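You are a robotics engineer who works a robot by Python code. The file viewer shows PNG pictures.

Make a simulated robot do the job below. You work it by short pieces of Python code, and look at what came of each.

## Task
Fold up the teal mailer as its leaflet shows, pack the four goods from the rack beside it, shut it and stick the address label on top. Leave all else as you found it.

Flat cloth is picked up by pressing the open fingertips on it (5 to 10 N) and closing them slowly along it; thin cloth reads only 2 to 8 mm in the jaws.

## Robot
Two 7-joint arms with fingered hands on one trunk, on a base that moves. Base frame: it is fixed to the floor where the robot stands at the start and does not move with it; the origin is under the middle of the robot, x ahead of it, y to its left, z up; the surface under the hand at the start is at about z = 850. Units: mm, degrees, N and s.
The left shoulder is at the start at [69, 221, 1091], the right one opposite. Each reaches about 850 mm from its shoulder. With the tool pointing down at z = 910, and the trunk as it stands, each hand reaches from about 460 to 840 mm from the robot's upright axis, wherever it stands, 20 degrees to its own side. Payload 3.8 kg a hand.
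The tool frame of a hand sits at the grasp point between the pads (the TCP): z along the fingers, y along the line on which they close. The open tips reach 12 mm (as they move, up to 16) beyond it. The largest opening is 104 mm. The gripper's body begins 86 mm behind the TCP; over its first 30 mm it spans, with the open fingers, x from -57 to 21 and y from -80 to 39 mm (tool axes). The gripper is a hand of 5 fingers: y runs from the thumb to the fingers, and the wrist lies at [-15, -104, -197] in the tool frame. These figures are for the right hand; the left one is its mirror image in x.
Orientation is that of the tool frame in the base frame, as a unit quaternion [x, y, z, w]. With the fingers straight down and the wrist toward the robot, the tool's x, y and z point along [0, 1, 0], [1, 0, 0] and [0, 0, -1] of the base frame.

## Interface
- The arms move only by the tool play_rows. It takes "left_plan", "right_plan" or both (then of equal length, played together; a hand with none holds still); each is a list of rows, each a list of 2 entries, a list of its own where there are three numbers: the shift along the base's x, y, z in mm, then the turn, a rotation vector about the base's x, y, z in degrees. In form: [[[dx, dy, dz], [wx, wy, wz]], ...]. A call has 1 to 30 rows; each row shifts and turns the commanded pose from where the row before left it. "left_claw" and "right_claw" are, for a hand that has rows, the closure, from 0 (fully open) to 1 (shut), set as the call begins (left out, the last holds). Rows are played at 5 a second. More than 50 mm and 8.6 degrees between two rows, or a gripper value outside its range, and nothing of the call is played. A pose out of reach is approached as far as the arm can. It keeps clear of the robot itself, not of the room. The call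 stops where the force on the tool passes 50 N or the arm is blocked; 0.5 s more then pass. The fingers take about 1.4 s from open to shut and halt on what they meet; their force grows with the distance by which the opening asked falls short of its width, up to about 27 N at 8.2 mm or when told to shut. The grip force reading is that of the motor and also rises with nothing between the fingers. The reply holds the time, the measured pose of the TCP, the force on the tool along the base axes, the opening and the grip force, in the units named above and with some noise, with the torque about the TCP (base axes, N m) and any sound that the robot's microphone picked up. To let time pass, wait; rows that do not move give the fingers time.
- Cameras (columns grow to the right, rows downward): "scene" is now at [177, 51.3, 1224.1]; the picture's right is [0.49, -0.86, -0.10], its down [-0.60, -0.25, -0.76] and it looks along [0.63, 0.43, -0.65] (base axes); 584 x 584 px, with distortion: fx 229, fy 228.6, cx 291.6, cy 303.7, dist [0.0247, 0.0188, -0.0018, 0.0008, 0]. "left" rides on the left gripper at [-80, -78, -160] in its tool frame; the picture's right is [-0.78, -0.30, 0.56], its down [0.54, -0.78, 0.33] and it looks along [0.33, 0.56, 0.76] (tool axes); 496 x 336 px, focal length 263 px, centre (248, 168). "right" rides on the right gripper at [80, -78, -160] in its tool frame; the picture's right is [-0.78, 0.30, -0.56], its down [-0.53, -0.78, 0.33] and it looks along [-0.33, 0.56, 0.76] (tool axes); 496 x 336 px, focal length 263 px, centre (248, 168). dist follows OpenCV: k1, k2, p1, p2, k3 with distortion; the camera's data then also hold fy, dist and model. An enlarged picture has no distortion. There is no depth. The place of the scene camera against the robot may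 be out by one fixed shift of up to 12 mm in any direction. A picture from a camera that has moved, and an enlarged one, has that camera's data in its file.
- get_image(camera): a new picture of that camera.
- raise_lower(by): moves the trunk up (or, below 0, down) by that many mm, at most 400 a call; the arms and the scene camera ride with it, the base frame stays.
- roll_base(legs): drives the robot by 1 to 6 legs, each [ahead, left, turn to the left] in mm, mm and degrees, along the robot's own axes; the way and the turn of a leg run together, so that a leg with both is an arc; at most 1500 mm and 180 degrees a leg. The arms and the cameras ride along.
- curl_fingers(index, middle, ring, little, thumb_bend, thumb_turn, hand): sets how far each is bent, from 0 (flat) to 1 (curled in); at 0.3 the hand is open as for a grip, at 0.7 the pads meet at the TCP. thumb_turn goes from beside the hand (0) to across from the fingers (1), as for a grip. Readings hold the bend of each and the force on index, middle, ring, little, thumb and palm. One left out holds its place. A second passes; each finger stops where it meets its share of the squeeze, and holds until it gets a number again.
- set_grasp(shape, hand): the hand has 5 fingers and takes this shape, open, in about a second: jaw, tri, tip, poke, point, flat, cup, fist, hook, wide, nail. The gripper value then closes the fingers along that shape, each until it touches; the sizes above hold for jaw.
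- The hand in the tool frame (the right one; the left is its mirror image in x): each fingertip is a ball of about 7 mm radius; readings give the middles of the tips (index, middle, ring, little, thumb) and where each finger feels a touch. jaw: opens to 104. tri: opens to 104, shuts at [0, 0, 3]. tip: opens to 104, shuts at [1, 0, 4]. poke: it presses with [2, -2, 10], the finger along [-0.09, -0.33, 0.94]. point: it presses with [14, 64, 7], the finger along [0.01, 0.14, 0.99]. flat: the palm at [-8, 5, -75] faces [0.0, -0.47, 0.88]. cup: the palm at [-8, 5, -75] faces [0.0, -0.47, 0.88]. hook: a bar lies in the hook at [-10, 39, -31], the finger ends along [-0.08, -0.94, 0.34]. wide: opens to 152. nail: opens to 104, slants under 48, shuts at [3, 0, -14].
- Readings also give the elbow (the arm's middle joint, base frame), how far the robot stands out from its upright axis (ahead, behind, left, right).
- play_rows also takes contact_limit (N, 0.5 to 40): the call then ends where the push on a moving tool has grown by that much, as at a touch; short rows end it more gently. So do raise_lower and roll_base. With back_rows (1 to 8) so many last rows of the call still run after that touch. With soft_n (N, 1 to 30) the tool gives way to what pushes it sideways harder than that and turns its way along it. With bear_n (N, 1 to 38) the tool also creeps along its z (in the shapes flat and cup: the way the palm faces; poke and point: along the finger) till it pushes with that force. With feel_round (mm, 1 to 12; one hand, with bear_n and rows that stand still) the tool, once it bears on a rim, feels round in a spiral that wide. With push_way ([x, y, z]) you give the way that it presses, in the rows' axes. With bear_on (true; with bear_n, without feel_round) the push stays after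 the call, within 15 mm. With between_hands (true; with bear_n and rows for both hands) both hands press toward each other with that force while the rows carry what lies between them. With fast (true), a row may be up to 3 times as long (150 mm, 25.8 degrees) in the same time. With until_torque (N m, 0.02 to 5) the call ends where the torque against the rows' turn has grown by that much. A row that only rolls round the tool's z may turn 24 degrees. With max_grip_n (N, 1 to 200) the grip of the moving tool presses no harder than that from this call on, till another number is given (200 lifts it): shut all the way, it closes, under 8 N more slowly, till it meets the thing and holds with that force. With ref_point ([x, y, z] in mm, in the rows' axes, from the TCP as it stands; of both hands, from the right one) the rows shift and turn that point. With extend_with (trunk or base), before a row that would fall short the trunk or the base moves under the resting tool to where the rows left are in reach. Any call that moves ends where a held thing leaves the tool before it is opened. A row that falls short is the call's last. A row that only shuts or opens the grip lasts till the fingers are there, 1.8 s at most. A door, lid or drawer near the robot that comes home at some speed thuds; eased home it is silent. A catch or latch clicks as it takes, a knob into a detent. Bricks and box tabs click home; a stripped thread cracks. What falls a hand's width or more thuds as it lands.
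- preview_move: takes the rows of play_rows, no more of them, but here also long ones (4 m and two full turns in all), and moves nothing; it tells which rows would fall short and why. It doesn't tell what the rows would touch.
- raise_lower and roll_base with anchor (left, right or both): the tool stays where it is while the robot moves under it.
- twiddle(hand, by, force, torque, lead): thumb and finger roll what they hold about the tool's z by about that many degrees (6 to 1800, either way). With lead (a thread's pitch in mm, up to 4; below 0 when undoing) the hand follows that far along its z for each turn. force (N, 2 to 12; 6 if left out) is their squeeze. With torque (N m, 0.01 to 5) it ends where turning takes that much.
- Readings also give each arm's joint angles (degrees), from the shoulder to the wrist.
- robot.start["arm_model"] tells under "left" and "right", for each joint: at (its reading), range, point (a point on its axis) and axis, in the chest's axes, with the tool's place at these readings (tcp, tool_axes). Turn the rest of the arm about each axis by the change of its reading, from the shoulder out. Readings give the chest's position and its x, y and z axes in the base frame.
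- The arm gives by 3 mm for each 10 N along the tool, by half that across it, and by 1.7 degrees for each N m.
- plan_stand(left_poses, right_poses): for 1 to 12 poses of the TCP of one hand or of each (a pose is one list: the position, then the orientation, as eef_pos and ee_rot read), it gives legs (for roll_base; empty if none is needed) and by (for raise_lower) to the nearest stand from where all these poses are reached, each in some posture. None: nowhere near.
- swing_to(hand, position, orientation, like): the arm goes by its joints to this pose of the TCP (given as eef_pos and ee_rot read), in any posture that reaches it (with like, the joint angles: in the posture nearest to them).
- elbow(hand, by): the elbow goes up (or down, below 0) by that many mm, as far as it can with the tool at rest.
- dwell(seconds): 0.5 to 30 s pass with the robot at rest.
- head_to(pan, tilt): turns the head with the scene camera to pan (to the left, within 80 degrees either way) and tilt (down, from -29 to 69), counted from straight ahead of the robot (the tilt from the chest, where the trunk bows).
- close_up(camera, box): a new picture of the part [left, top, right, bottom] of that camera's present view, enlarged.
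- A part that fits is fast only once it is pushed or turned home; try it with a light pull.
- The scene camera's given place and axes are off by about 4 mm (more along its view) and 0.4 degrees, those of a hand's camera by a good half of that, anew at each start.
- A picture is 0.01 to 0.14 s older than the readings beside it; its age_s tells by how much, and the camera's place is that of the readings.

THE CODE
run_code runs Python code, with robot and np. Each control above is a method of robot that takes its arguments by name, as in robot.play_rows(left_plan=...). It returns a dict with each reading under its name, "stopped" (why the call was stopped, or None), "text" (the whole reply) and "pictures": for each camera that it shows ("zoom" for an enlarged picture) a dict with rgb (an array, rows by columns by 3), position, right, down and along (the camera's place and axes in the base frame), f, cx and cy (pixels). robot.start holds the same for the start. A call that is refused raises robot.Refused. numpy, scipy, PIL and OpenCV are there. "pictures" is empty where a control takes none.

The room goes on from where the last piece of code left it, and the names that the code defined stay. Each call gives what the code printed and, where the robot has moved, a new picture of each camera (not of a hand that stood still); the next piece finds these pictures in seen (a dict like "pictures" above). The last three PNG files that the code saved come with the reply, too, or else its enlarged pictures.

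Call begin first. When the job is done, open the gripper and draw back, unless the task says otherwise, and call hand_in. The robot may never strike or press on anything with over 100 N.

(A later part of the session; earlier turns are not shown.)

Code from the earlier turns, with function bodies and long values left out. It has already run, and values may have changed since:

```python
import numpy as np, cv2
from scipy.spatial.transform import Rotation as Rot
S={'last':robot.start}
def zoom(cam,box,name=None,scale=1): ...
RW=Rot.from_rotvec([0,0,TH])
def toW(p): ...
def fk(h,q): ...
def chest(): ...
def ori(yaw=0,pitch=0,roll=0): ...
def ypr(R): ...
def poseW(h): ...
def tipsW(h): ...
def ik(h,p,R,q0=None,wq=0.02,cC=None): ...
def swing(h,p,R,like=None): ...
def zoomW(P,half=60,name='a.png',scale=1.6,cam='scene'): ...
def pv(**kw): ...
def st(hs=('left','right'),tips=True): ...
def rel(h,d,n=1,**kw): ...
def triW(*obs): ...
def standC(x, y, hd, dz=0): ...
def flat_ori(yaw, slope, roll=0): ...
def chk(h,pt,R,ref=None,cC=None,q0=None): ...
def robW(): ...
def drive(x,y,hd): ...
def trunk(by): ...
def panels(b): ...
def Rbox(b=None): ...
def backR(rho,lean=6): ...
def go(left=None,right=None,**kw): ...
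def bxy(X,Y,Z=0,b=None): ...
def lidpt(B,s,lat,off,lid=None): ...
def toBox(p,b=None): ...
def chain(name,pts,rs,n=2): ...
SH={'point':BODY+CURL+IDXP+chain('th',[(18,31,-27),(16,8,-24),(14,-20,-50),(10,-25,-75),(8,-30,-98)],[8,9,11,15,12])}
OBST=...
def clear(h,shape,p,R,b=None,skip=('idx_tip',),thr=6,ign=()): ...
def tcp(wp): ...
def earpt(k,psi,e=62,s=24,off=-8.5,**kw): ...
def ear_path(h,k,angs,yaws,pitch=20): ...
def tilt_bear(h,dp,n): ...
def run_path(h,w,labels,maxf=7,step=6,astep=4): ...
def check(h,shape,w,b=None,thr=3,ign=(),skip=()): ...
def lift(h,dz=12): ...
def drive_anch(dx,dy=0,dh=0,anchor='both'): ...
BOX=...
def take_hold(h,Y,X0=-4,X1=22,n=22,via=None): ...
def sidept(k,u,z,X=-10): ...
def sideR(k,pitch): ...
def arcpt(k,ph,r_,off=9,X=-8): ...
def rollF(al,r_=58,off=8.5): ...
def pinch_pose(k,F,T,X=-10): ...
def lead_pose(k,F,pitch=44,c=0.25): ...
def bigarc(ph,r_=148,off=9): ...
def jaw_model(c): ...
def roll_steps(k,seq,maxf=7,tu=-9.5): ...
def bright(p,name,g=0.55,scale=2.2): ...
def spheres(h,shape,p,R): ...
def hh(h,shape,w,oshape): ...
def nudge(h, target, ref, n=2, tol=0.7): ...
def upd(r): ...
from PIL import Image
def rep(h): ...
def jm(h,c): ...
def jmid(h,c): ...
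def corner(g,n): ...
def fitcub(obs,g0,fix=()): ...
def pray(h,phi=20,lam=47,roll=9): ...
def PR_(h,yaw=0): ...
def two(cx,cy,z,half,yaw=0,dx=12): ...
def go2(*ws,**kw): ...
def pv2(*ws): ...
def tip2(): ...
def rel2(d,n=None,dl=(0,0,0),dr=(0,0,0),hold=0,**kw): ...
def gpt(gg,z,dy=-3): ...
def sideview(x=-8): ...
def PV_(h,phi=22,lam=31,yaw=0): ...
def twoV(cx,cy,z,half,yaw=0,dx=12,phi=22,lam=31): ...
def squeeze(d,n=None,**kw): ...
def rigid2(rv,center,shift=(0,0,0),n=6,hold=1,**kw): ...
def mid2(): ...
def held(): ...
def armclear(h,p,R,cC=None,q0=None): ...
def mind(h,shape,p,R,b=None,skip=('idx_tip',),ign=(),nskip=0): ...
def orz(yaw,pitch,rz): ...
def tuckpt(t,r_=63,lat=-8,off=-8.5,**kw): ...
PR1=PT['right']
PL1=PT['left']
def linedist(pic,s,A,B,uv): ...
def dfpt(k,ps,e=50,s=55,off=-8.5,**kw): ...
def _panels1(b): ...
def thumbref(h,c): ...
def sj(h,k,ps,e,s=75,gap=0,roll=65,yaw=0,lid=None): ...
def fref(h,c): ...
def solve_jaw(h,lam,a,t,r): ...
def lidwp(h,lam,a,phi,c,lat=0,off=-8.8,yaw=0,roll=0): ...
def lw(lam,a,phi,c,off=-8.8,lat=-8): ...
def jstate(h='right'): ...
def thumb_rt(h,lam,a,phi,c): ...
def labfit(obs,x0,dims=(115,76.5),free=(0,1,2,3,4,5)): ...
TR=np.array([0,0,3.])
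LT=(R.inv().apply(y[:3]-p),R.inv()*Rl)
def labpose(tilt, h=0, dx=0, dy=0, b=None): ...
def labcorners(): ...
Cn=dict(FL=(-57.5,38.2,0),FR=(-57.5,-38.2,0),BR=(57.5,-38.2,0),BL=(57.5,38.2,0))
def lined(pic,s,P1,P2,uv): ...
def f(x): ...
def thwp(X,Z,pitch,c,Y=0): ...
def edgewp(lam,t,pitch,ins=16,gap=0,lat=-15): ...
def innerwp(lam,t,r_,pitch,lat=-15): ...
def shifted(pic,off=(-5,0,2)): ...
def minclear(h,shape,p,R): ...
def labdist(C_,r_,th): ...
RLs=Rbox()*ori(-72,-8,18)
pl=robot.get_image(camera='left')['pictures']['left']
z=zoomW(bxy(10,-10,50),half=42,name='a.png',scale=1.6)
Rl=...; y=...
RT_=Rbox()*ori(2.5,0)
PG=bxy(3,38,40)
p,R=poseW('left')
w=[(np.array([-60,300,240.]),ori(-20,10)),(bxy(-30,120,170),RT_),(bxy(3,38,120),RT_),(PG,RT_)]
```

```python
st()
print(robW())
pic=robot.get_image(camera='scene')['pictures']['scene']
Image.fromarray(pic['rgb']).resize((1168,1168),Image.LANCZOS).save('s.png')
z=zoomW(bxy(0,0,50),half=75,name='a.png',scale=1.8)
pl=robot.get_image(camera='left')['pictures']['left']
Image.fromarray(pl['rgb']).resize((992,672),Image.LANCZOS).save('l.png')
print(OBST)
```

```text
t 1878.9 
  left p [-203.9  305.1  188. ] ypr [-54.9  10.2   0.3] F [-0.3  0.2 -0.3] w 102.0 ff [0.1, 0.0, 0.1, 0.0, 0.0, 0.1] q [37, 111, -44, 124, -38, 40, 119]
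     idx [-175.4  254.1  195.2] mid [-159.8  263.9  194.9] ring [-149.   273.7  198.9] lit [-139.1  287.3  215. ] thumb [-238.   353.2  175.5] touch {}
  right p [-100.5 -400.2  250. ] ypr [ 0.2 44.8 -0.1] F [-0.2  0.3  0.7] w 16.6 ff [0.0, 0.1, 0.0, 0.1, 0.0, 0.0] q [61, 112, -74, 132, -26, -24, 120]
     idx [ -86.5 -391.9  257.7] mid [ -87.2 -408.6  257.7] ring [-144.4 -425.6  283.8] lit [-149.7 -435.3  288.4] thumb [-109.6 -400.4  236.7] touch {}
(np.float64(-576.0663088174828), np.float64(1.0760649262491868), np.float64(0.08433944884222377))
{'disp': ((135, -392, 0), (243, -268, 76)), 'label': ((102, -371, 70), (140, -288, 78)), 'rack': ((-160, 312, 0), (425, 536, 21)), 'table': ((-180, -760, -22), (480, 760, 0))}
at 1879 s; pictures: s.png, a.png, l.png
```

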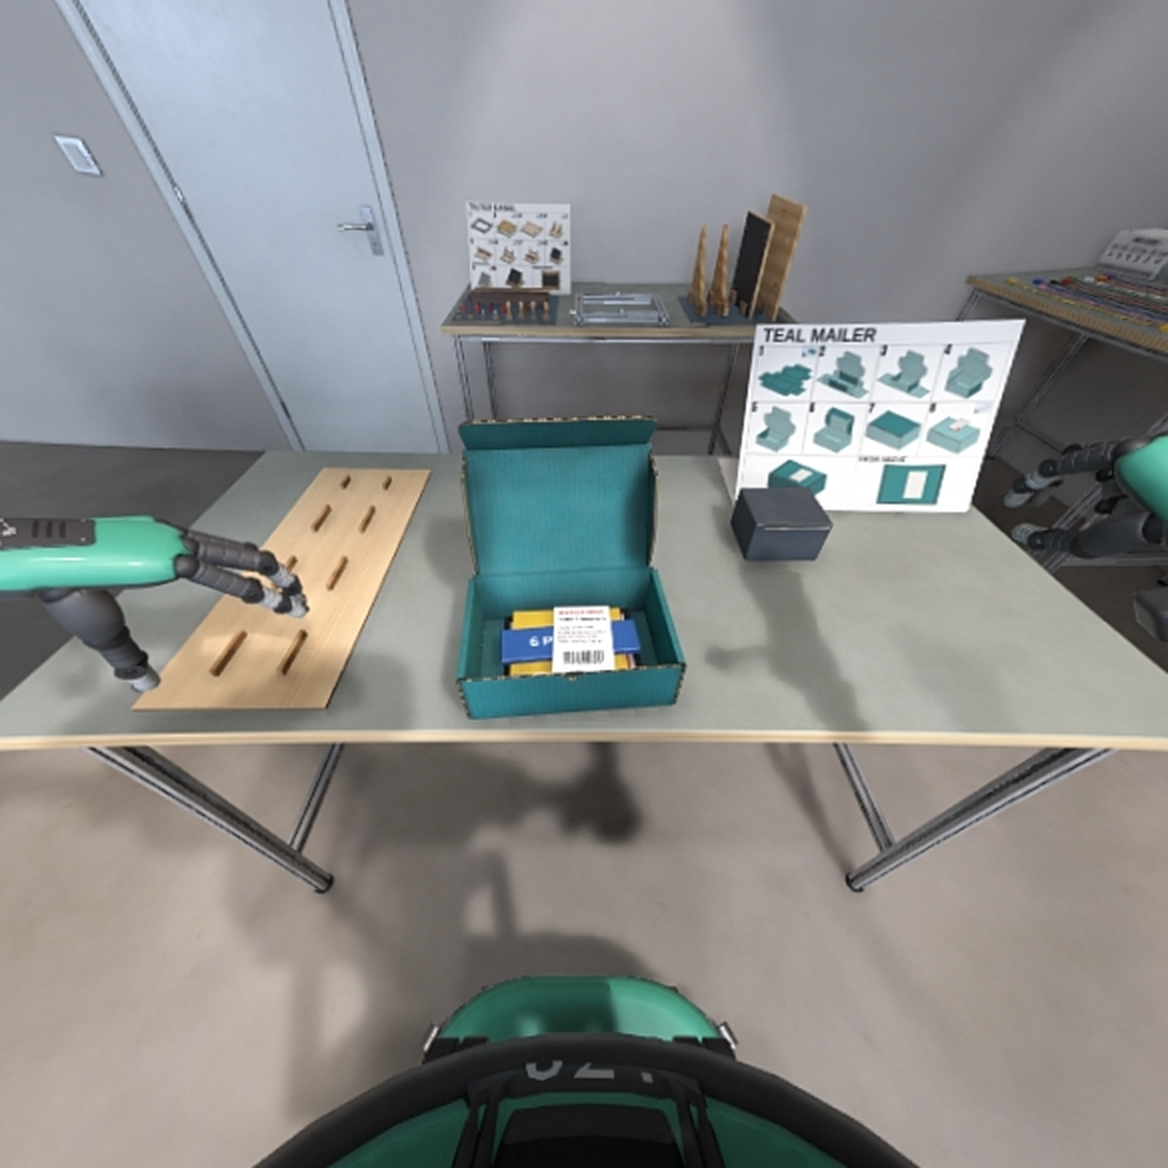

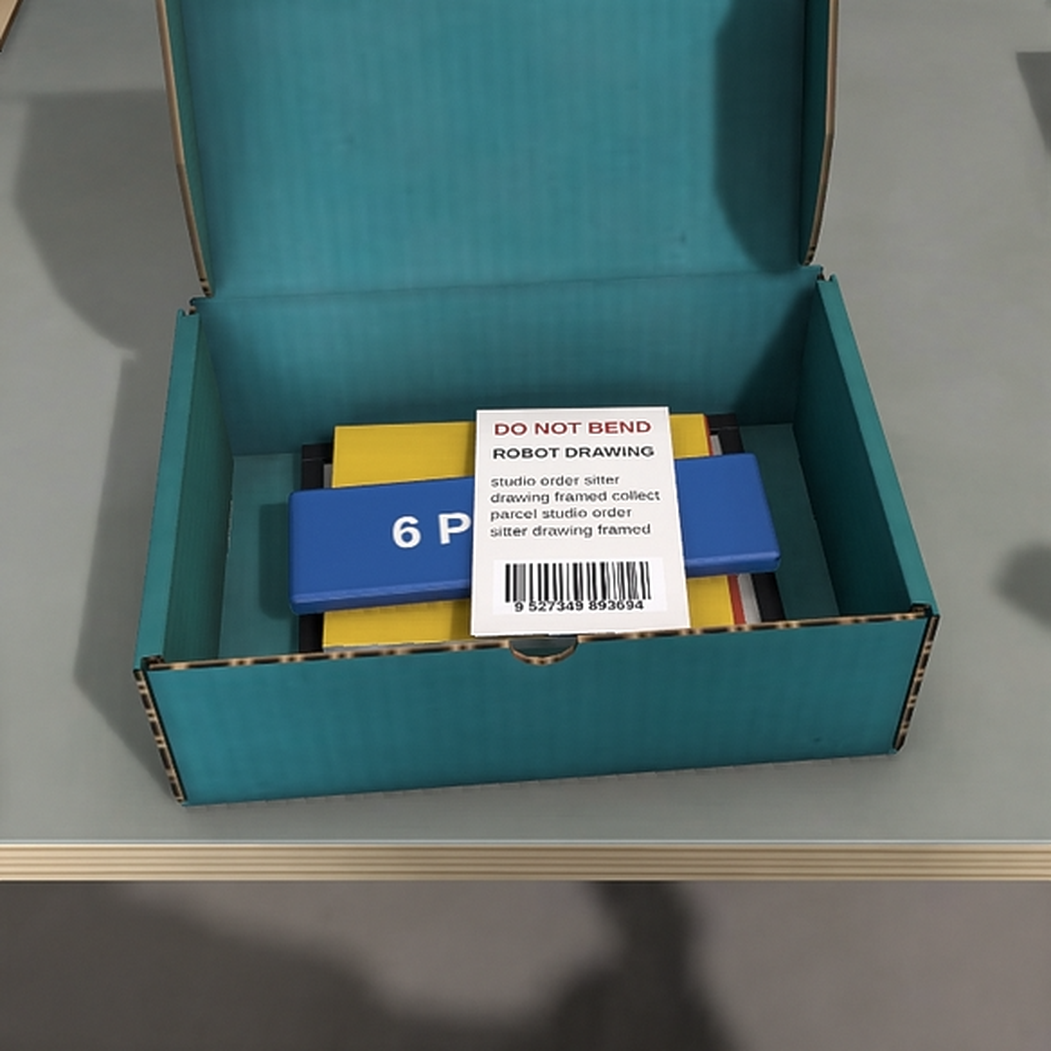

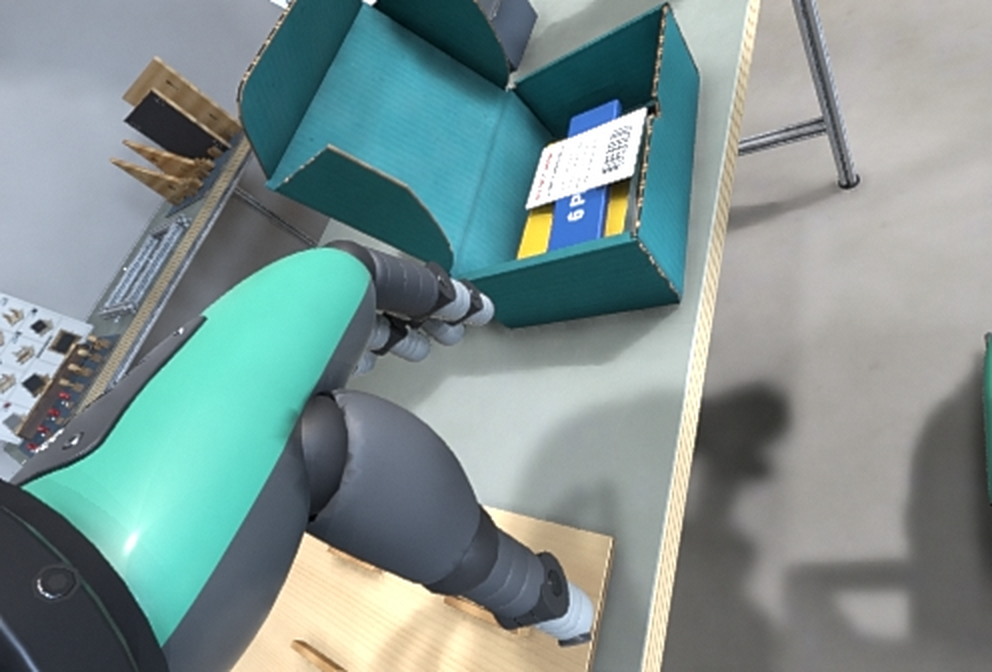

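```python
def jpath(h,q0,q1,n=9):
    c,C=chest()
    for s in np.linspace(0,1,n):
        q=np.array(q0)*(1-s)+np.array(q1)*s
        pp,RR,pts,_=fk(h,q)
        P=toW(C@pp+c); Rw=RW.inv()*Rot.from_matrix(C@RR)
        print(round(s,2),P.round(),ypr(Rw).round(),'elbow',toW(C@pts[3]+c).round(),clear(h,'j0',P,Rw,thr=30,skip=()))
q0=S['last']['left_joint angles']
tp=np.array([-90,330,260.]); tR=ori(0,5)
q1,e,pts=ik('left',tp,tR,[59,32,-75,105,26,-84,77]); print(q1.round(),e)
jpath('left',q0,q1)
RT_=Rbox()*ori(2.5,5); PG=bxy(4,38,40)
for P in [PG,PG+[0,0,60],PG+[-30,0,120],PG+[-30,100,140]]:
    print(chk('left',P,RT_,q0=q1))
```

```text
[ 73.  82. -54. 119.  70. -70.  37.] 0.013267803038674546
0.0 [-205.  305.  188.] [-55.  10.   0.] elbow [-580.  500.  456.] []
0.12 [-143.  284.  241.] [-50.  27.   6.] elbow [-576.  505.  439.] []
0.25 [-91. 288. 293.] [-42.  40.   9.] elbow [-569.  509.  423.] []
0.38 [-53. 311. 330.] [-28.  48.   7.] elbow [-559.  512.  408.] []
0.5 [-29. 340. 344.] [-13.  49.   2.] elbow [-548.  513.  396.] []
0.62 [-20. 361. 336.] [ 0. 44. -3.] elbow [-535.  513.  385.] []
0.75 [-27. 367. 311.] [ 6. 33. -3.] elbow [-520.  512.  376.] []
0.88 [-50. 355. 283.] [ 6. 20. -2.] elbow [-503.  510.  370.] []
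1.0 [-90. 330. 260.] [0. 5. 0.] elbow [-486.  507.  366.] []
[59, 33, -77, 108, 19, -84, 80] e=0 elbow [-333.  358.  230.] wrist [-201.   56.  227.]
[66, 34, -75, 113, 27, -89, 79] e=0 elbow [-320.  362.  258.] wrist [-201.   56.  287.]
[72, 36, -73, 121, 34, -98, 81] e=0 elbow [-312.  369.  286.] wrist [-231.   56.  347.]
[70, 56, -66, 128, 41, -90, 73] e=0 elbow [-374.  446.  307.] wrist [-231.  156.  367.]
at 1879 s; pictures: none, as the robot has not moved
```

```python
r=swing('left',tp,tR,like=q1); st('left')
w=[(PG+[-45,120,190],RT_),(PG+[-35,0,130],RT_),(PG+[-10,0,70],RT_),(PG+[0,0,30],RT_),(PG,RT_)]
check('left','j4',w,thr=12); pv(left=w)
```

```text
ik [ 73.  82. -54. 119.  70. -70.  37.] 0.0 elbow [-486.3  506.9  366.3]
t 1881.8 
  left p [-90.4 329.9 260. ] ypr [0.1 5.1 0. ] F [-0.2  0.3 -1. ] w 102.0 ff [0.0, 0.0, 0.0, 0.1, 0.0, 0.0] q [66, 82, -48, 119, 69, -70, 37]
     idx [-31.8 324.  262. ] mid [-30.9 342.4 261.5] ring [-32.4 356.9 265.6] lit [-36.8 373.6 282.6] thumb [-150.2  329.6  252.8] touch {}
CHK 39 {}
PV 11 rows: every row is in reach
at 1882 s; pictures: scene, left
```

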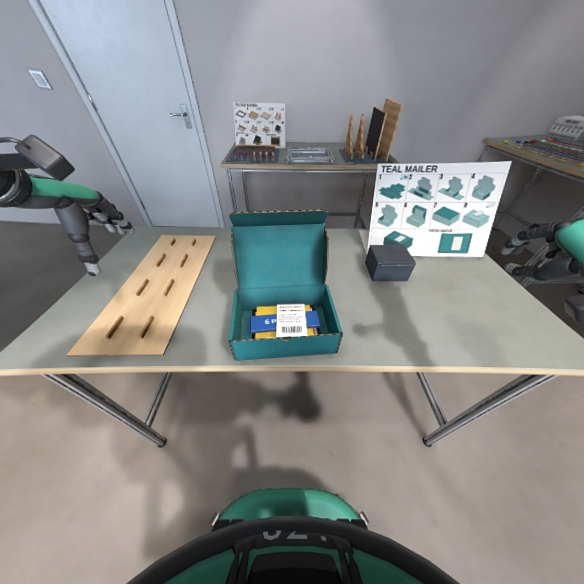

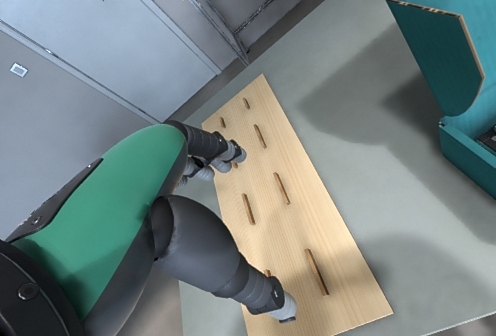

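```python
r=go(left=w[:4],left_claw=0.38,step=25,hold=1); st('left')
T=tipsW('left'); print([toBox(t).round(1).tolist() for t in T])
z=zoomW(bxy(0,20,60),half=60,name='a.png',scale=1.5)
```

```text
t 1885.9 
  left p [-79.6  57.1  69.4] ypr [7.5 4.7 0. ] F [ 0.7 -0.4 -0.1] w 61.6 ff [0.1, 0.1, 0.0, 0.1, 0.0, 0.0] q [64, 35, -78, 111, 24, -86, 81]
     idx [-39.9  56.   68.3] mid [-42.2  73.5  68.8] ring [-43.9  89.2  72.9] lit [-44.8 105.2  84.7] thumb [-118.6   51.5   63.4] touch {}
[[43.1, 33.3, 68.3], [42.3, 50.8, 68.8], [42.1, 66.6, 72.9], [42.6, 82.7, 84.7], [-35.8, 35.9, 63.4]]
at 1886 s; pictures: scene, left, a.png
```

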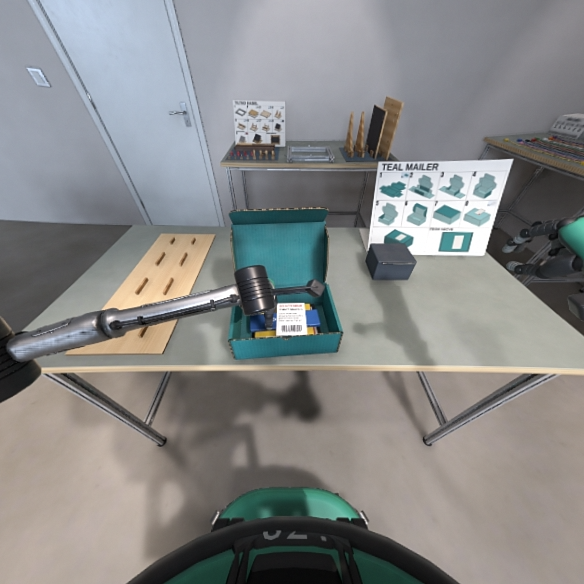

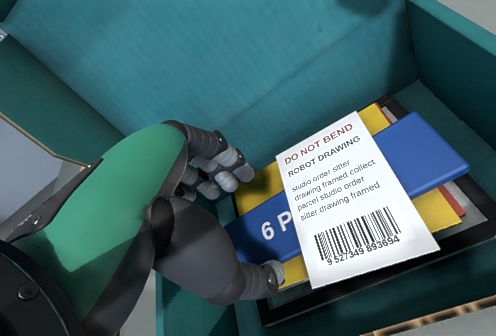

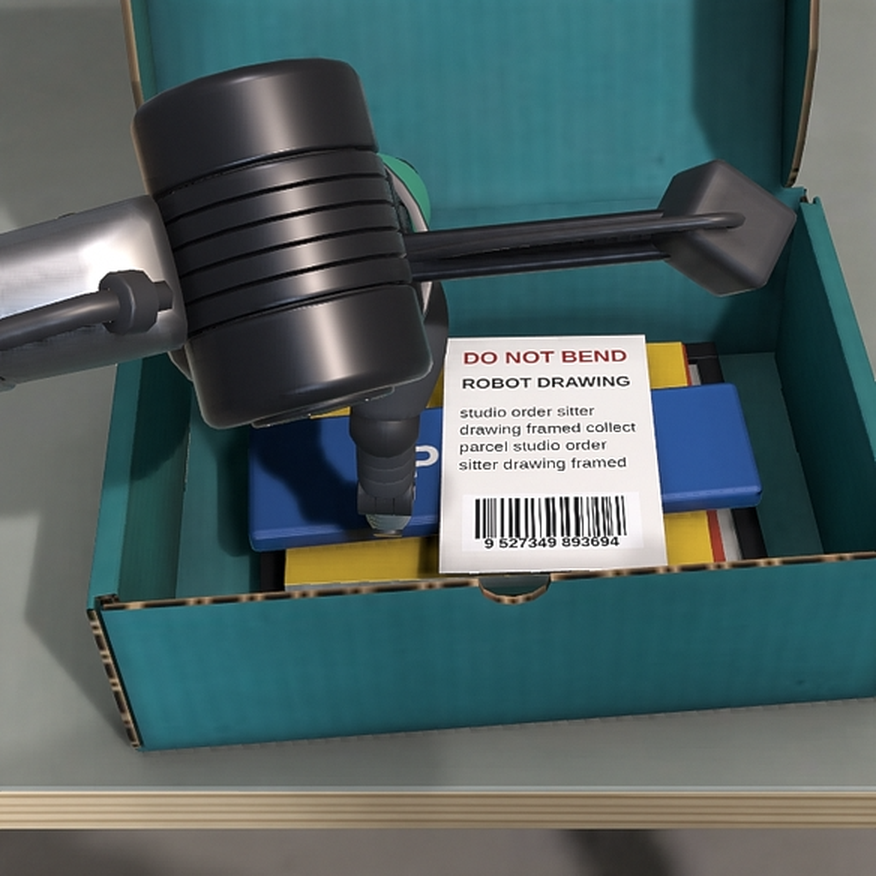

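```python
PG=bxy(4,42,40)
r=go(left=[(PG+[0,0,14],RT_)],step=6)
r=go(left=[(PG+[0,0,-2],RT_)],step=2,contact_limit=1.5); st('left'); rep('left')
T=tipsW('left'); print([toBox(t).round(1).tolist() for t in T])
z=zoomW(bxy(0,20,40),half=110,name='a.png',scale=2,cam='left')
```

```text
> stopped in row 8 (left hand): the force on the tool changed by as much as was asked; the commanded pose now lies on the row's line, as far along as the tool got
t 1889.1 STOP
  left p [-78.8  60.9  42.2] ypr [ 7.3  4.7 -0.2] F [0.7 0.3 2.5] w 64.0 ff [0.0, 0.1, 0.0, 0.0, 2.1, 0.1] q [62, 35, -79, 109, 21, -83, 81]
     idx [-39.1  59.6  41.1] mid [-41.4  77.1  41.6] ring [-43.1  92.8  45.6] lit [-43.9 108.9  57.4] thumb [-117.9   55.3   36.2] touch {'thumb': [-121.3, 51.1, 26.5]}
[0.7 0.3 2.5] w 64.0 [0.0, 0.1, 0.0, 0.0, 2.1, 0.1] {'thumb': [-38.0, 36.0, 26.0]} | [-0.3 -0.3  0.2]
[[44.1, 36.8, 41.1], [43.4, 54.4, 41.6], [43.2, 70.2, 45.6], [43.8, 86.3, 57.4], [-34.7, 39.6, 36.2]]
at 1889 s; pictures: scene, left, a.png
```

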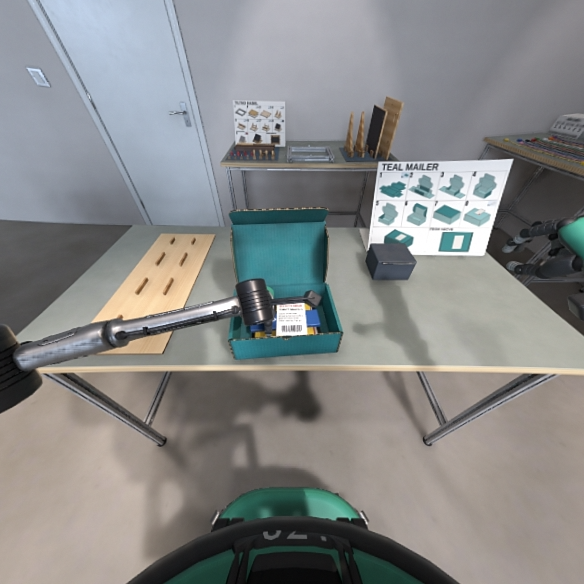

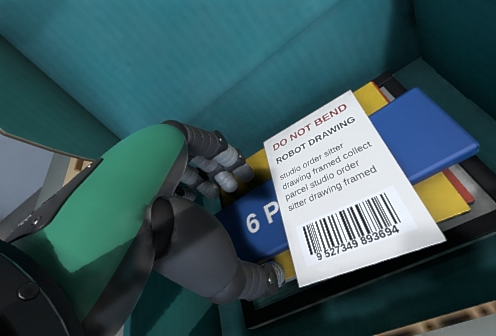

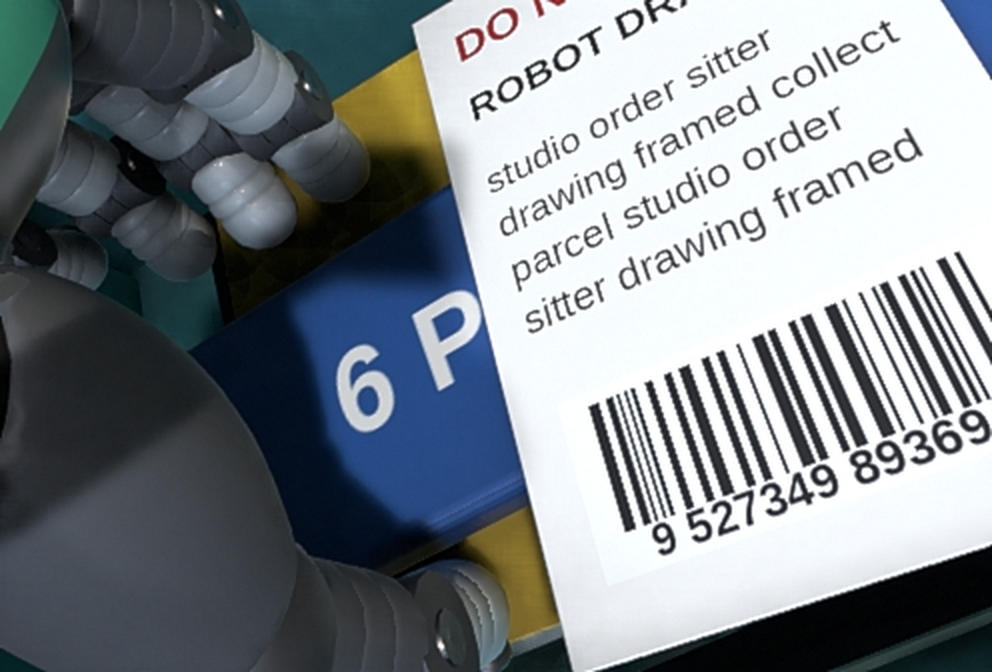

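```python
p,R=poseW('left'); th=tipsW('left')[4]; ref=R.inv().apply(th-p)
R2=Rbox()*ori(2.5,2.5,-1.5)
r=go(left=[(th+[0,0,0.7],R2,ref)],step=2,astep=1.5,hold=1); 
print([toBox(t).round(1).tolist() for t in tipsW('left')]); rep('left')
r=rel('left',[0,0,0],n=8,left_claw=0.75,max_grip_n=18); rep('left'); st('left')
print([toBox(t).round(1).tolist() for t in tipsW('left')])
z=zoomW(bxy(0,30,40),half=110,name='a.png',scale=2,cam='left')
```

```text
[[43.3, 37.2, 37.4], [42.5, 54.7, 37.4], [42.3, 70.7, 41.0], [43.3, 87.0, 52.3], [-35.6, 39.4, 35.2]]
[-0.4 -0.1 -0.6] w 62.7 [0.0, 0.1, 0.0, 0.1, 0.1, 0.0] {} | [-0.3 -0.8  0. ]
[-0.2  0.9 -0.2] w 44.8 [9.8, 5.4, 2.1, 0.0, 17.1, 0.1] {'idx': [30.0, 37.0, 37.0], 'mid': [30.0, 53.0, 37.0], 'ring': [29.0, 70.0, 39.0], 'thumb': [-21.0, 40.0, 36.0]} | [-0.1  0.8  0.5]
t 1892.3 
  left p [-79.5  61.2  39.8] ypr [ 7.9  2.6 -1.6] F [-0.2  0.9 -0.2] w 44.8 ff [9.8, 5.4, 2.1, 0.0, 17.1, 0.1] q [62, 35, -78, 108, 24, -82, 81]
     idx [-49.1  59.2  37.4] mid [-51.5  75.9  36.4] ring [-52.5  92.   40.1] lit [-58.9 107.2  51.5] thumb [-109.6   56.    35.8] touch {'idx': [-52.8, 58.5, 37.1], 'mid': [-55.1, 74.7, 36.7], 'ring': [-56.8, 90.9, 38.6], 'thumb': [-104.5, 56.9, 35.7]}
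[[34.2, 37.3, 37.4], [33.3, 54.1, 36.4], [33.8, 70.3, 40.1], [28.7, 86.0, 51.5], [-26.4, 39.6, 35.8]]
at 1892 s; pictures: scene, left, a.png
```

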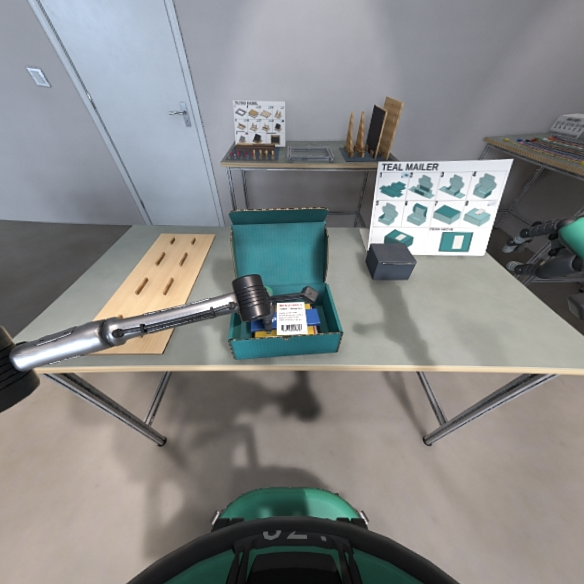

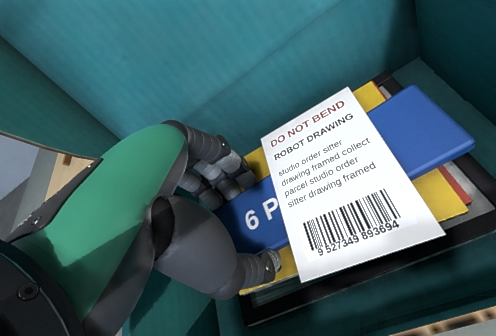

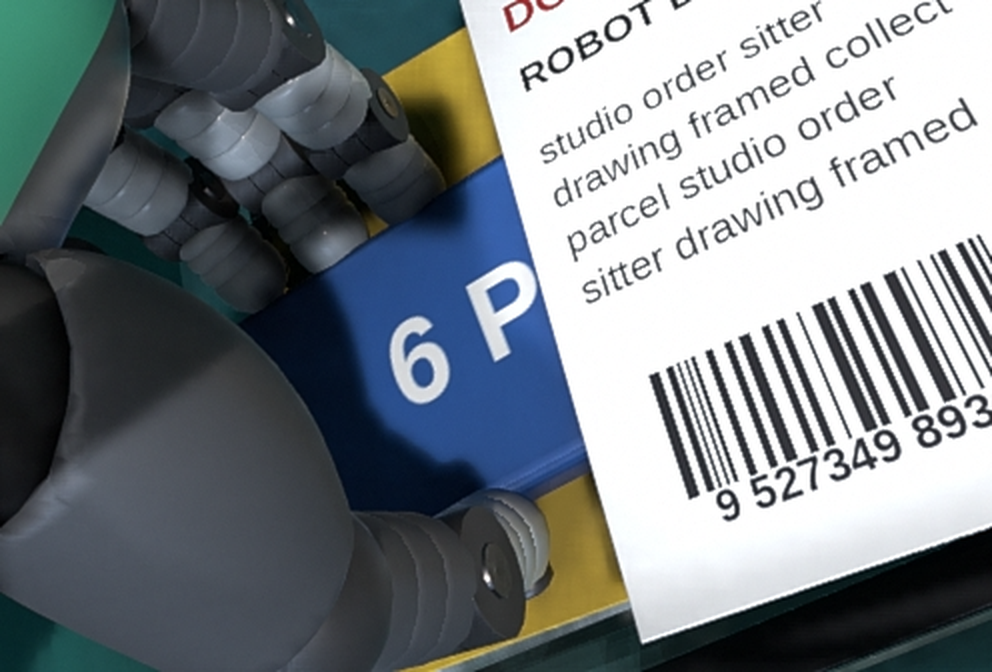

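```python
TINPICK=poseW('left'); TINBOX=dict(BOX)
r=rel('left',[0,0,15],n=5); rep('left')
r=upd(robot.dwell(seconds=1)); rep('left')
z=zoomW(bxy(0,0,50),half=60,name='a.png',scale=1.5)
```

```text
[ 0.2 -0.  -0.8] w 44.6 [9.7, 5.3, 2.5, 0.0, 17.5, 0.0] {'idx': [30.0, 37.0, 53.0], 'mid': [29.0, 54.0, 53.0], 'ring': [28.0, 70.0, 56.0], 'thumb': [-22.0, 40.0, 50.0]} | [ 0.9 -0.2 -0.5]
[ 0.3 -0.9 -0.1] w 44.6 [9.6, 5.3, 2.6, 0.0, 17.5, 0.0] {'idx': [29.0, 38.0, 52.0], 'mid': [28.0, 55.0, 52.0], 'ring': [28.0, 71.0, 56.0], 'thumb': [-23.0, 41.0, 51.0]} | [ 0.2  0.4 -1.1]
at 1895 s; pictures: scene, left, a.png
```

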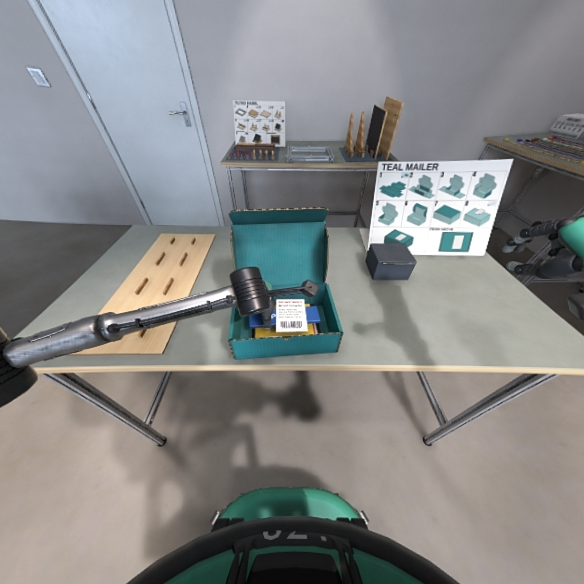

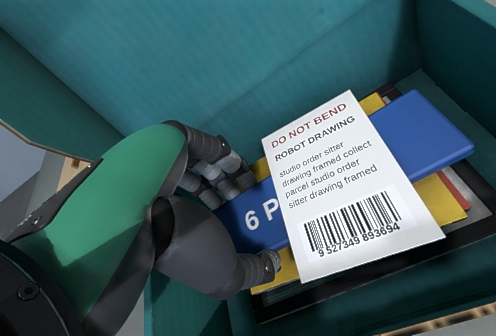

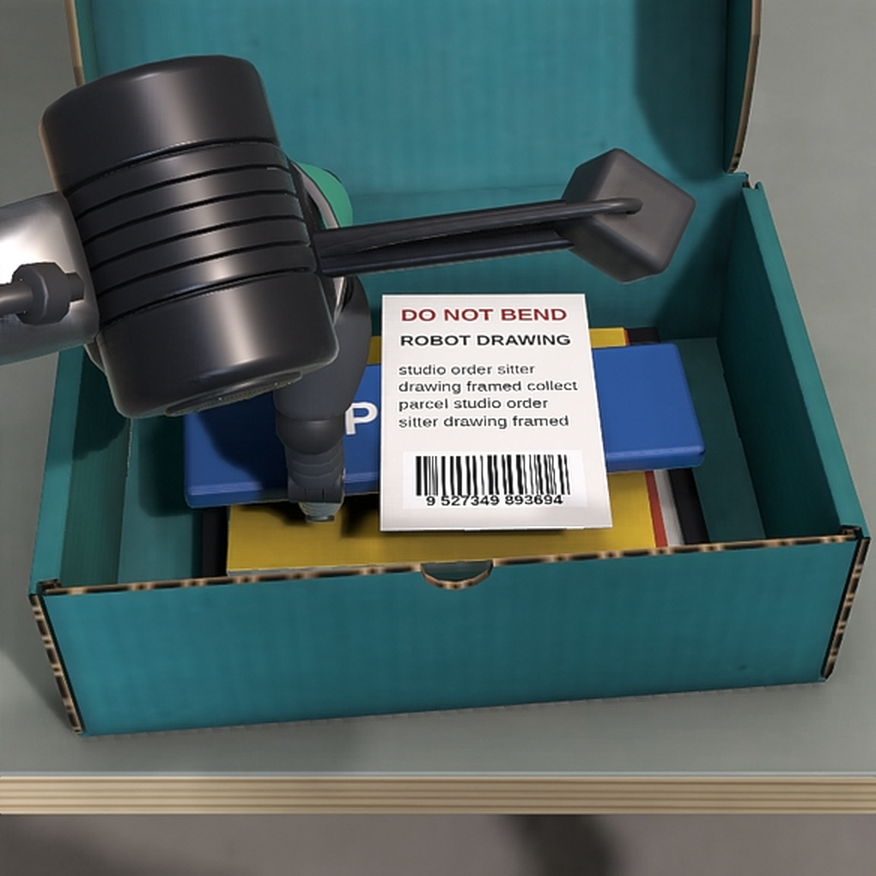

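```python
p,R=poseW('left')
w=[(p+[-6,0,35],R),(p+[-10,0,62],R),(p+[-72,-6,75],R)]
check('left','j4',w,thr=8); ok=pv(left=w)
if ok:
    r=go(left=w,step=10); rep('left'); st('left')
z=zoomW(bxy(-30,0,90),half=80,name='a.png',scale=1.5)
```

```text
CHK 12 {}
PV 4 rows: every row is in reach
[ 0.8  0.2 -1.1] w 43.3 [9.4, 5.3, 2.7, 0.0, 17.5, 0.0] {'idx': [-41.0, 37.0, 129.0], 'mid': [-42.0, 53.0, 128.0], 'ring': [-43.0, 70.0, 132.0], 'thumb': [-95.0, 41.0, 127.0]} | [ 0.1 -0.7  0.4]
t 1897.8 
  left p [-150.8   55.   131.8] ypr [ 7.9  2.7 -1.5] F [ 0.8  0.2 -1.1] w 43.3 ff [9.4, 5.3, 2.7, 0.0, 17.5, 0.0] q [65, 38, -73, 127, 31, -99, 84]
     idx [-120.4   53.   129.5] mid [-122.    68.5  129. ] ring [-123.7   85.8  132.2] lit [-130.2  101.   143.5] thumb [-181.3   51.8  127.1] touch {'idx': [-124.0, 52.5, 129.2], 'mid': [-126.1, 68.0, 127.9], 'ring': [-129.1, 85.2, 132.5], 'thumb': [-177.7, 51.7, 127.1]}
at 1898 s; pictures: scene, left, a.png
```

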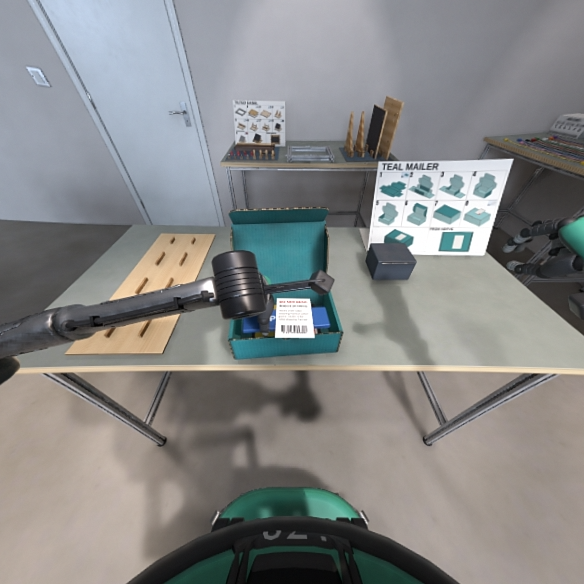

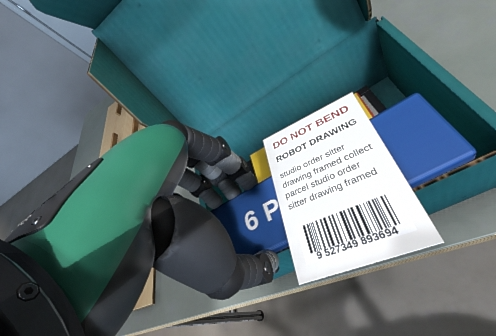

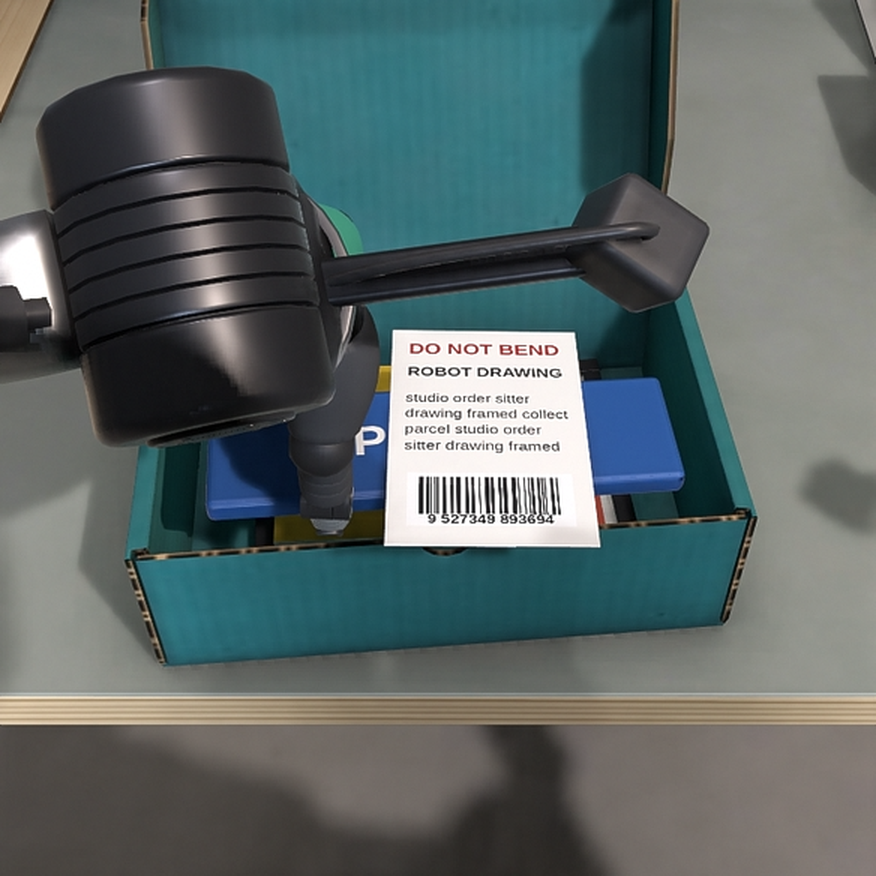

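```python
print(TR, PR1, LT[0], ypr(LT[1]) if False else LT[1].as_euler('ZYX',degrees=True))
for bx_,by_,dz in [(-620,-150,125),(-640,-170,125),(-620,-200,125),(-660,-200,125),(-640,-180,170)]:
    cC=standC(bx_,by_,0,dz); print(bx_,by_,dz)
    print(' L',chk('left',[-152,-218,9],ori(0,2.6,-1.5),cC=cC,q0=[62,35,-78,108,24,-82,81]))
    print(' Lpress',chk('left',[-160,-225,19],ori(-30,25,0),cC=cC,q0=[62,35,-78,108,24,-82,81]))
    for pit in (62,75,88):
        print(' R',pit,chk('right',[-198,-278,19],ori(0,pit),ref=TR,cC=cC,q0=[59,112,-73,132,-27,-25,121]))
        print(' R',pit,chk('right',[-198,-278,19],ori(0,pit),ref=TR,cC=cC,q0=[0,20,0,110,0,0,0]))
```

```text
[0. 0. 3.] [14. 63.  0.] [ 0.9  0.3 44.6] [-86.2 -88.7  -6.9]
-620 -150 125
 L [60, 15, -84, 97, 19, -82, 83] e=0 elbow [-349.  120.  216.] wrist [-265. -198.  201.]
 Lpress [57, 30, -91, 109, -7, -53, 77] e=0 elbow [-378.  193.  213.] wrist [-307. -123.  154.]
 R 62 [29, 49, -90, 112, -75, -83, 116] e=0 elbow [-500. -572.  179.] wrist [-424. -293.   21.]
 R 62 [-32, -8, -8, 112, 0, 22, -12] e=0 elbow [-736. -324.  120.] wrist [-424. -293.   21.]
 R 75 [28, 43, -92, 100, -88, -90, 123] e=0 elbow [-494. -550.  161.] wrist [-418. -293.  -30.]
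 R 75 [-27, -5, -9, 100, 2, 42, -12] e=0 elbow [-714. -342.  106.] wrist [-418. -293.  -30.]
 R 88 [30, 37, -95, 86, -96, -100, 130] e=0 elbow [-483. -521.  145.] wrist [-402. -293.  -78.]
 R 88 [-19, -3, -9, 86, 2, 62, -11] e=0 elbow [-678. -349.   92.] wrist [-402. -293.  -78.]
-640 -170 125
 L [61, 18, -83, 96, 20, -79, 80] e=0 elbow [-369.  114.  220.] wrist [-265. -198.  201.]
 Lpress [57, 33, -89, 108, -5, -49, 75] e=0 elbow [-402.  186.  218.] wrist [-307. -123.  154.]
 R 62 [31, 45, -89, 109, -73, -81, 115] e=0 elbow [-506. -575.  169.] wrist [-424. -293.   21.]
 R 62 [-28, -12, -9, 109, -1, 21, -14] e=0 elbow [-738. -328.  114.] wrist [-424. -293.   21.]
 R 75 [30, 39, -92, 97, -86, -89, 123] e=0 elbow [-502. -553.  154.] wrist [-418. -293.  -30.]
 R 75 [-23, -7, -10, 97, 2, 41, -14] e=0 elbow [-716. -349.  100.] wrist [-418. -293.  -30.]
 R 88 [32, 32, -95, 82, -95, -99, 130] e=0 elbow [-490. -523.  140.] wrist [-402. -293.  -78.]
 R 88 [-16, -6, -10, 82, 2, 61, -12] e=0 elbow [-679. -357.   88.] wrist [-402. -293.  -78.]
-620 -200 125
 L [59, 25, -83, 104, 20, -80, 82] e=0 elbow [-361.  117.  220.] wrist [-265. -198.  201.]
 Lpress [55, 40, -89, 114, -7, -48, 76] e=0 elbow [-401.  185.  222.] wrist [-307. -123.  154.]
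 R 62 [29, 40, -90, 109, -74, -84, 111] e=0 elbow [-488. -587.  154.] wrist [-424. -293.   21.]
 R 62 [-32, -14, -13, 109, -2, 24, -18] e=0 elbow [-732. -342.  126.] wrist [-424. -293.   21.]
 R 75 [29, 35, -92, 97, -87, -91, 119] e=0 elbow [-484. -567.  141.] wrist [-418. -293.  -30.]
 R 75 [-26, -10, -13, 97, 1, 44, -17] e=0 elbow [-708. -365.  108.] wrist [-418. -293.  -30.]
 R 88 [30, 29, -95, 83, -96, -100, 126] e=0 elbow [-474. -538.  130.] wrist [-402. -293.  -78.]
 R 88 [-18, -8, -13, 83, 1, 63, -16] e=0 elbow [-671. -375.   93.] wrist [-402. -293.  -78.]
-660 -200 125
 L [61, 22, -82, 96, 22, -76, 78] e=0 elbow [-392.  105.  226.] wrist [-265. -198.  201.]
 Lpress [57, 37, -87, 107, -3, -43, 73] e=0 elbow [-430.  174.  225.] wrist [-307. -123.  154.]
 R 62 [33, 39, -89, 104, -71, -81, 112] e=0 elbow [-510. -580.  158.] wrist [-424. -293.   21.]
 R 62 [-25, -16, -11, 104, -2, 21, -17] e=0 elbow [-738. -336.  111.] wrist [-424. -293.   21.]
 R 75 [32, 34, -92, 92, -84, -88, 121] e=0 elbow [-506. -558.  145.] wrist [-418. -293.  -30.]
 R 75 [-19, -11, -11, 92, 1, 41, -16] e=0 elbow [-715. -360.   97.] wrist [-418. -293.  -30.]
 R 88 [34, 27, -95, 77, -92, -98, 129] e=0 elbow [-496. -526.  134.] wrist [-402. -293.  -78.]
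 R 88 [-11, -9, -11, 77, 1, 61, -15] e=0 elbow [-676. -370.   86.] wrist [-402. -293.  -78.]
-640 -180 170
 L [55, 18, -86, 88, 18, -72, 81] e=0 elbow [-390.  101.  257.] wrist [-265. -198.  201.]
 Lpress [51, 32, -90, 99, -11, -42, 80] e=0 elbow [-423.  169.  252.] wrist [-307. -123.  154.]
 R 62 [28, 38, -91, 96, -74, -81, 121] e=0 elbow [-511. -556.  199.] wrist [-424. -293.   21.]
 R 62 [-25, -12, -8, 96, 0, 28, -14] e=0 elbow [-724. -338.  149.] wrist [-424. -293.   21.]
 R 75 [28, 31, -95, 82, -85, -91, 129] e=0 elbow [-505. -528.  184.] wrist [-419. -293.  -30.]
 R 75 [-19, -8, -9, 82, 2, 49, -14] e=0 elbow [-695. -354.  137.] wrist [-418. -293.  -30.]
 R 88 [29, 23, -98, 64, -90, -102, 138] e=0 elbow [-495. -486.  172.] wrist [-402. -293.  -78.]
 R 88 [-10, -7, -9, 64, 1, 70, -12] e=0 elbow [-649. -359.  129.] wrist [-402. -293.  -78.]
at 1898 s; pictures: none, as the robot has not moved
```

```python
drive(robW()[0],-130,0); rep('left')
p,R=poseW('left'); print(p)
R3=ori(0,2.6,-1.5)
w=[(np.array([-151,-225,130.]),R3),(np.array([-97,-225,110.]),R3)]
check('left','j4',w,thr=15)
if pv(left=w):
    r=go(left=w,step=15,astep=3); rep('left')
    drive(-630,-130,0); st()
```

```text
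robot [-579.4 -132.9   -0. ]
[-0.6 -0.6 -0.4] w 43.4 [9.5, 5.0, 1.9, 0.0, 16.4, 0.0] {'idx': [-53.0, -95.0, 128.0], 'mid': [-54.0, -78.0, 127.0], 'ring': [-55.0, -61.0, 131.0], 'thumb': [-105.0, -92.0, 127.0]} | [0.1 0.3 0.3]
[-150.8  -77.1  130.6]
CHK 18 {}
PV 6 rows: every row is in reach
[ 0.4 -0.1 -0.1] w 43.4 [9.4, 5.1, 2.2, 0.1, 16.7, 0.0] {'idx': [-12.0, -247.0, 107.0], 'mid': [-11.0, -231.0, 107.0], 'ring': [-9.0, -214.0, 110.0], 'thumb': [-63.0, -238.0, 105.0]} | [ 0.4 -1.2 -0.1]
robot [-631.5 -125.7    0.3]
t 1904.5 
  left p [-145.1 -220.1  108.8] ypr [ 0.2  2.6 -1.6] F [ 0.4  0.2 -0.2] w 43.6 ff [9.7, 5.5, 2.0, 0.0, 17.4, 0.1] q [69, 11, -78, 98, 27, -92, 79]
     idx [-115.2 -226.1  106.4] mid [-115.5 -208.5  106.2] ring [-114.1 -193.1  109.1] lit [-118.5 -177.2  120.4] thumb [-176.6 -220.1  104.5] touch {'idx': [-118.6, -226.4, 105.8], 'mid': [-119.0, -208.6, 105.1], 'ring': [-119.3, -193.1, 108.8], 'thumb': [-170.3, -220.4, 104.3]}
  right p [-150.3 -527.8  249. ] ypr [ 0.2 44.8 -0.1] F [ 1.1 -0.6  0.3] w 16.6 ff [0.1, 0.0, 0.0, 0.0, 0.0, 0.0] q [61, 112, -74, 132, -25, -24, 119]
     idx [-136.2 -519.6  256.7] mid [-136.9 -536.3  256.7] ring [-194.1 -553.3  282.8] lit [-199.4 -563.   287.4] thumb [-159.3 -528.1  235.7] touch {}
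at 1904 s; pictures: scene, right, left
```

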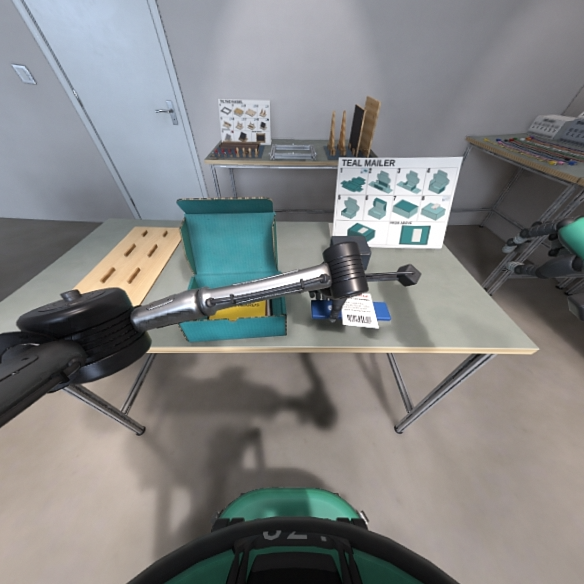

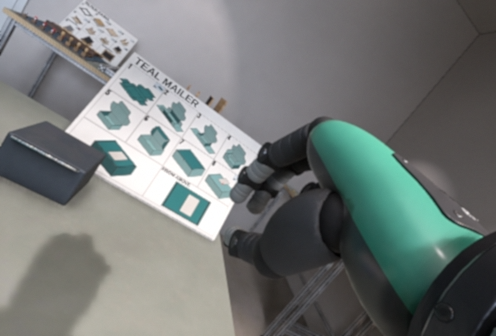

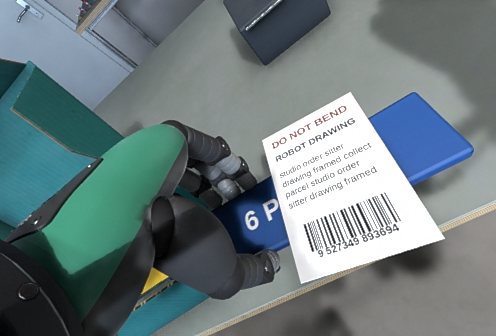

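```python
R4=ori(0,-0.5,-1.5)
r=go(left=[(np.array([-152,-222,22.]),R4)],step=15,astep=3); rep('left')
r=go(left=[(np.array([-152,-222,5.]),R4)],step=2,contact_limit=2); st('left')
z=zoomW([-160,-260,10],half=45,name='a.png',scale=1.5)
```

```text
[-0.8 -0.1 -0.1] w 43.6 [9.8, 5.5, 1.9, 0.1, 17.4, 0.0] {'idx': [-68.0, -243.0, 17.0], 'mid': [-67.0, -226.0, 18.0], 'ring': [-66.0, -210.0, 20.0], 'thumb': [-121.0, -232.0, 19.0]} | [-0.1 -0.1  0.8]
   > stopped in row 8 (left hand): the force on the tool changed by as much as was asked; the commanded pose now lies on the row's line, as far along as the tool got
t 1908.0 STOP
  left p [-154.  -222.2   13.7] ypr [ 0.3 -0.2 -1.9] F [ 0.1 -0.3 -1. ] w 43.7 ff [10.3, 5.5, 2.0, 0.1, 17.7, 0.0] q [62, 10, -83, 91, 23, -82, 81]
     idx [-124.2 -228.1    9.9] mid [-124.5 -210.5    9.6] ring [-123.1 -195.1   12.3] lit [-127.  -179.1   23.8] thumb [-185.7 -222.2   10.9] touch {'idx': [-128.4, -227.9, 9.8], 'mid': [-128.7, -211.3, 9.7], 'ring': [-127.9, -195.1, 10.6], 'thumb': [-181.2, -222.0, 10.7]}
at 1908 s; pictures: scene, left, a.png
```

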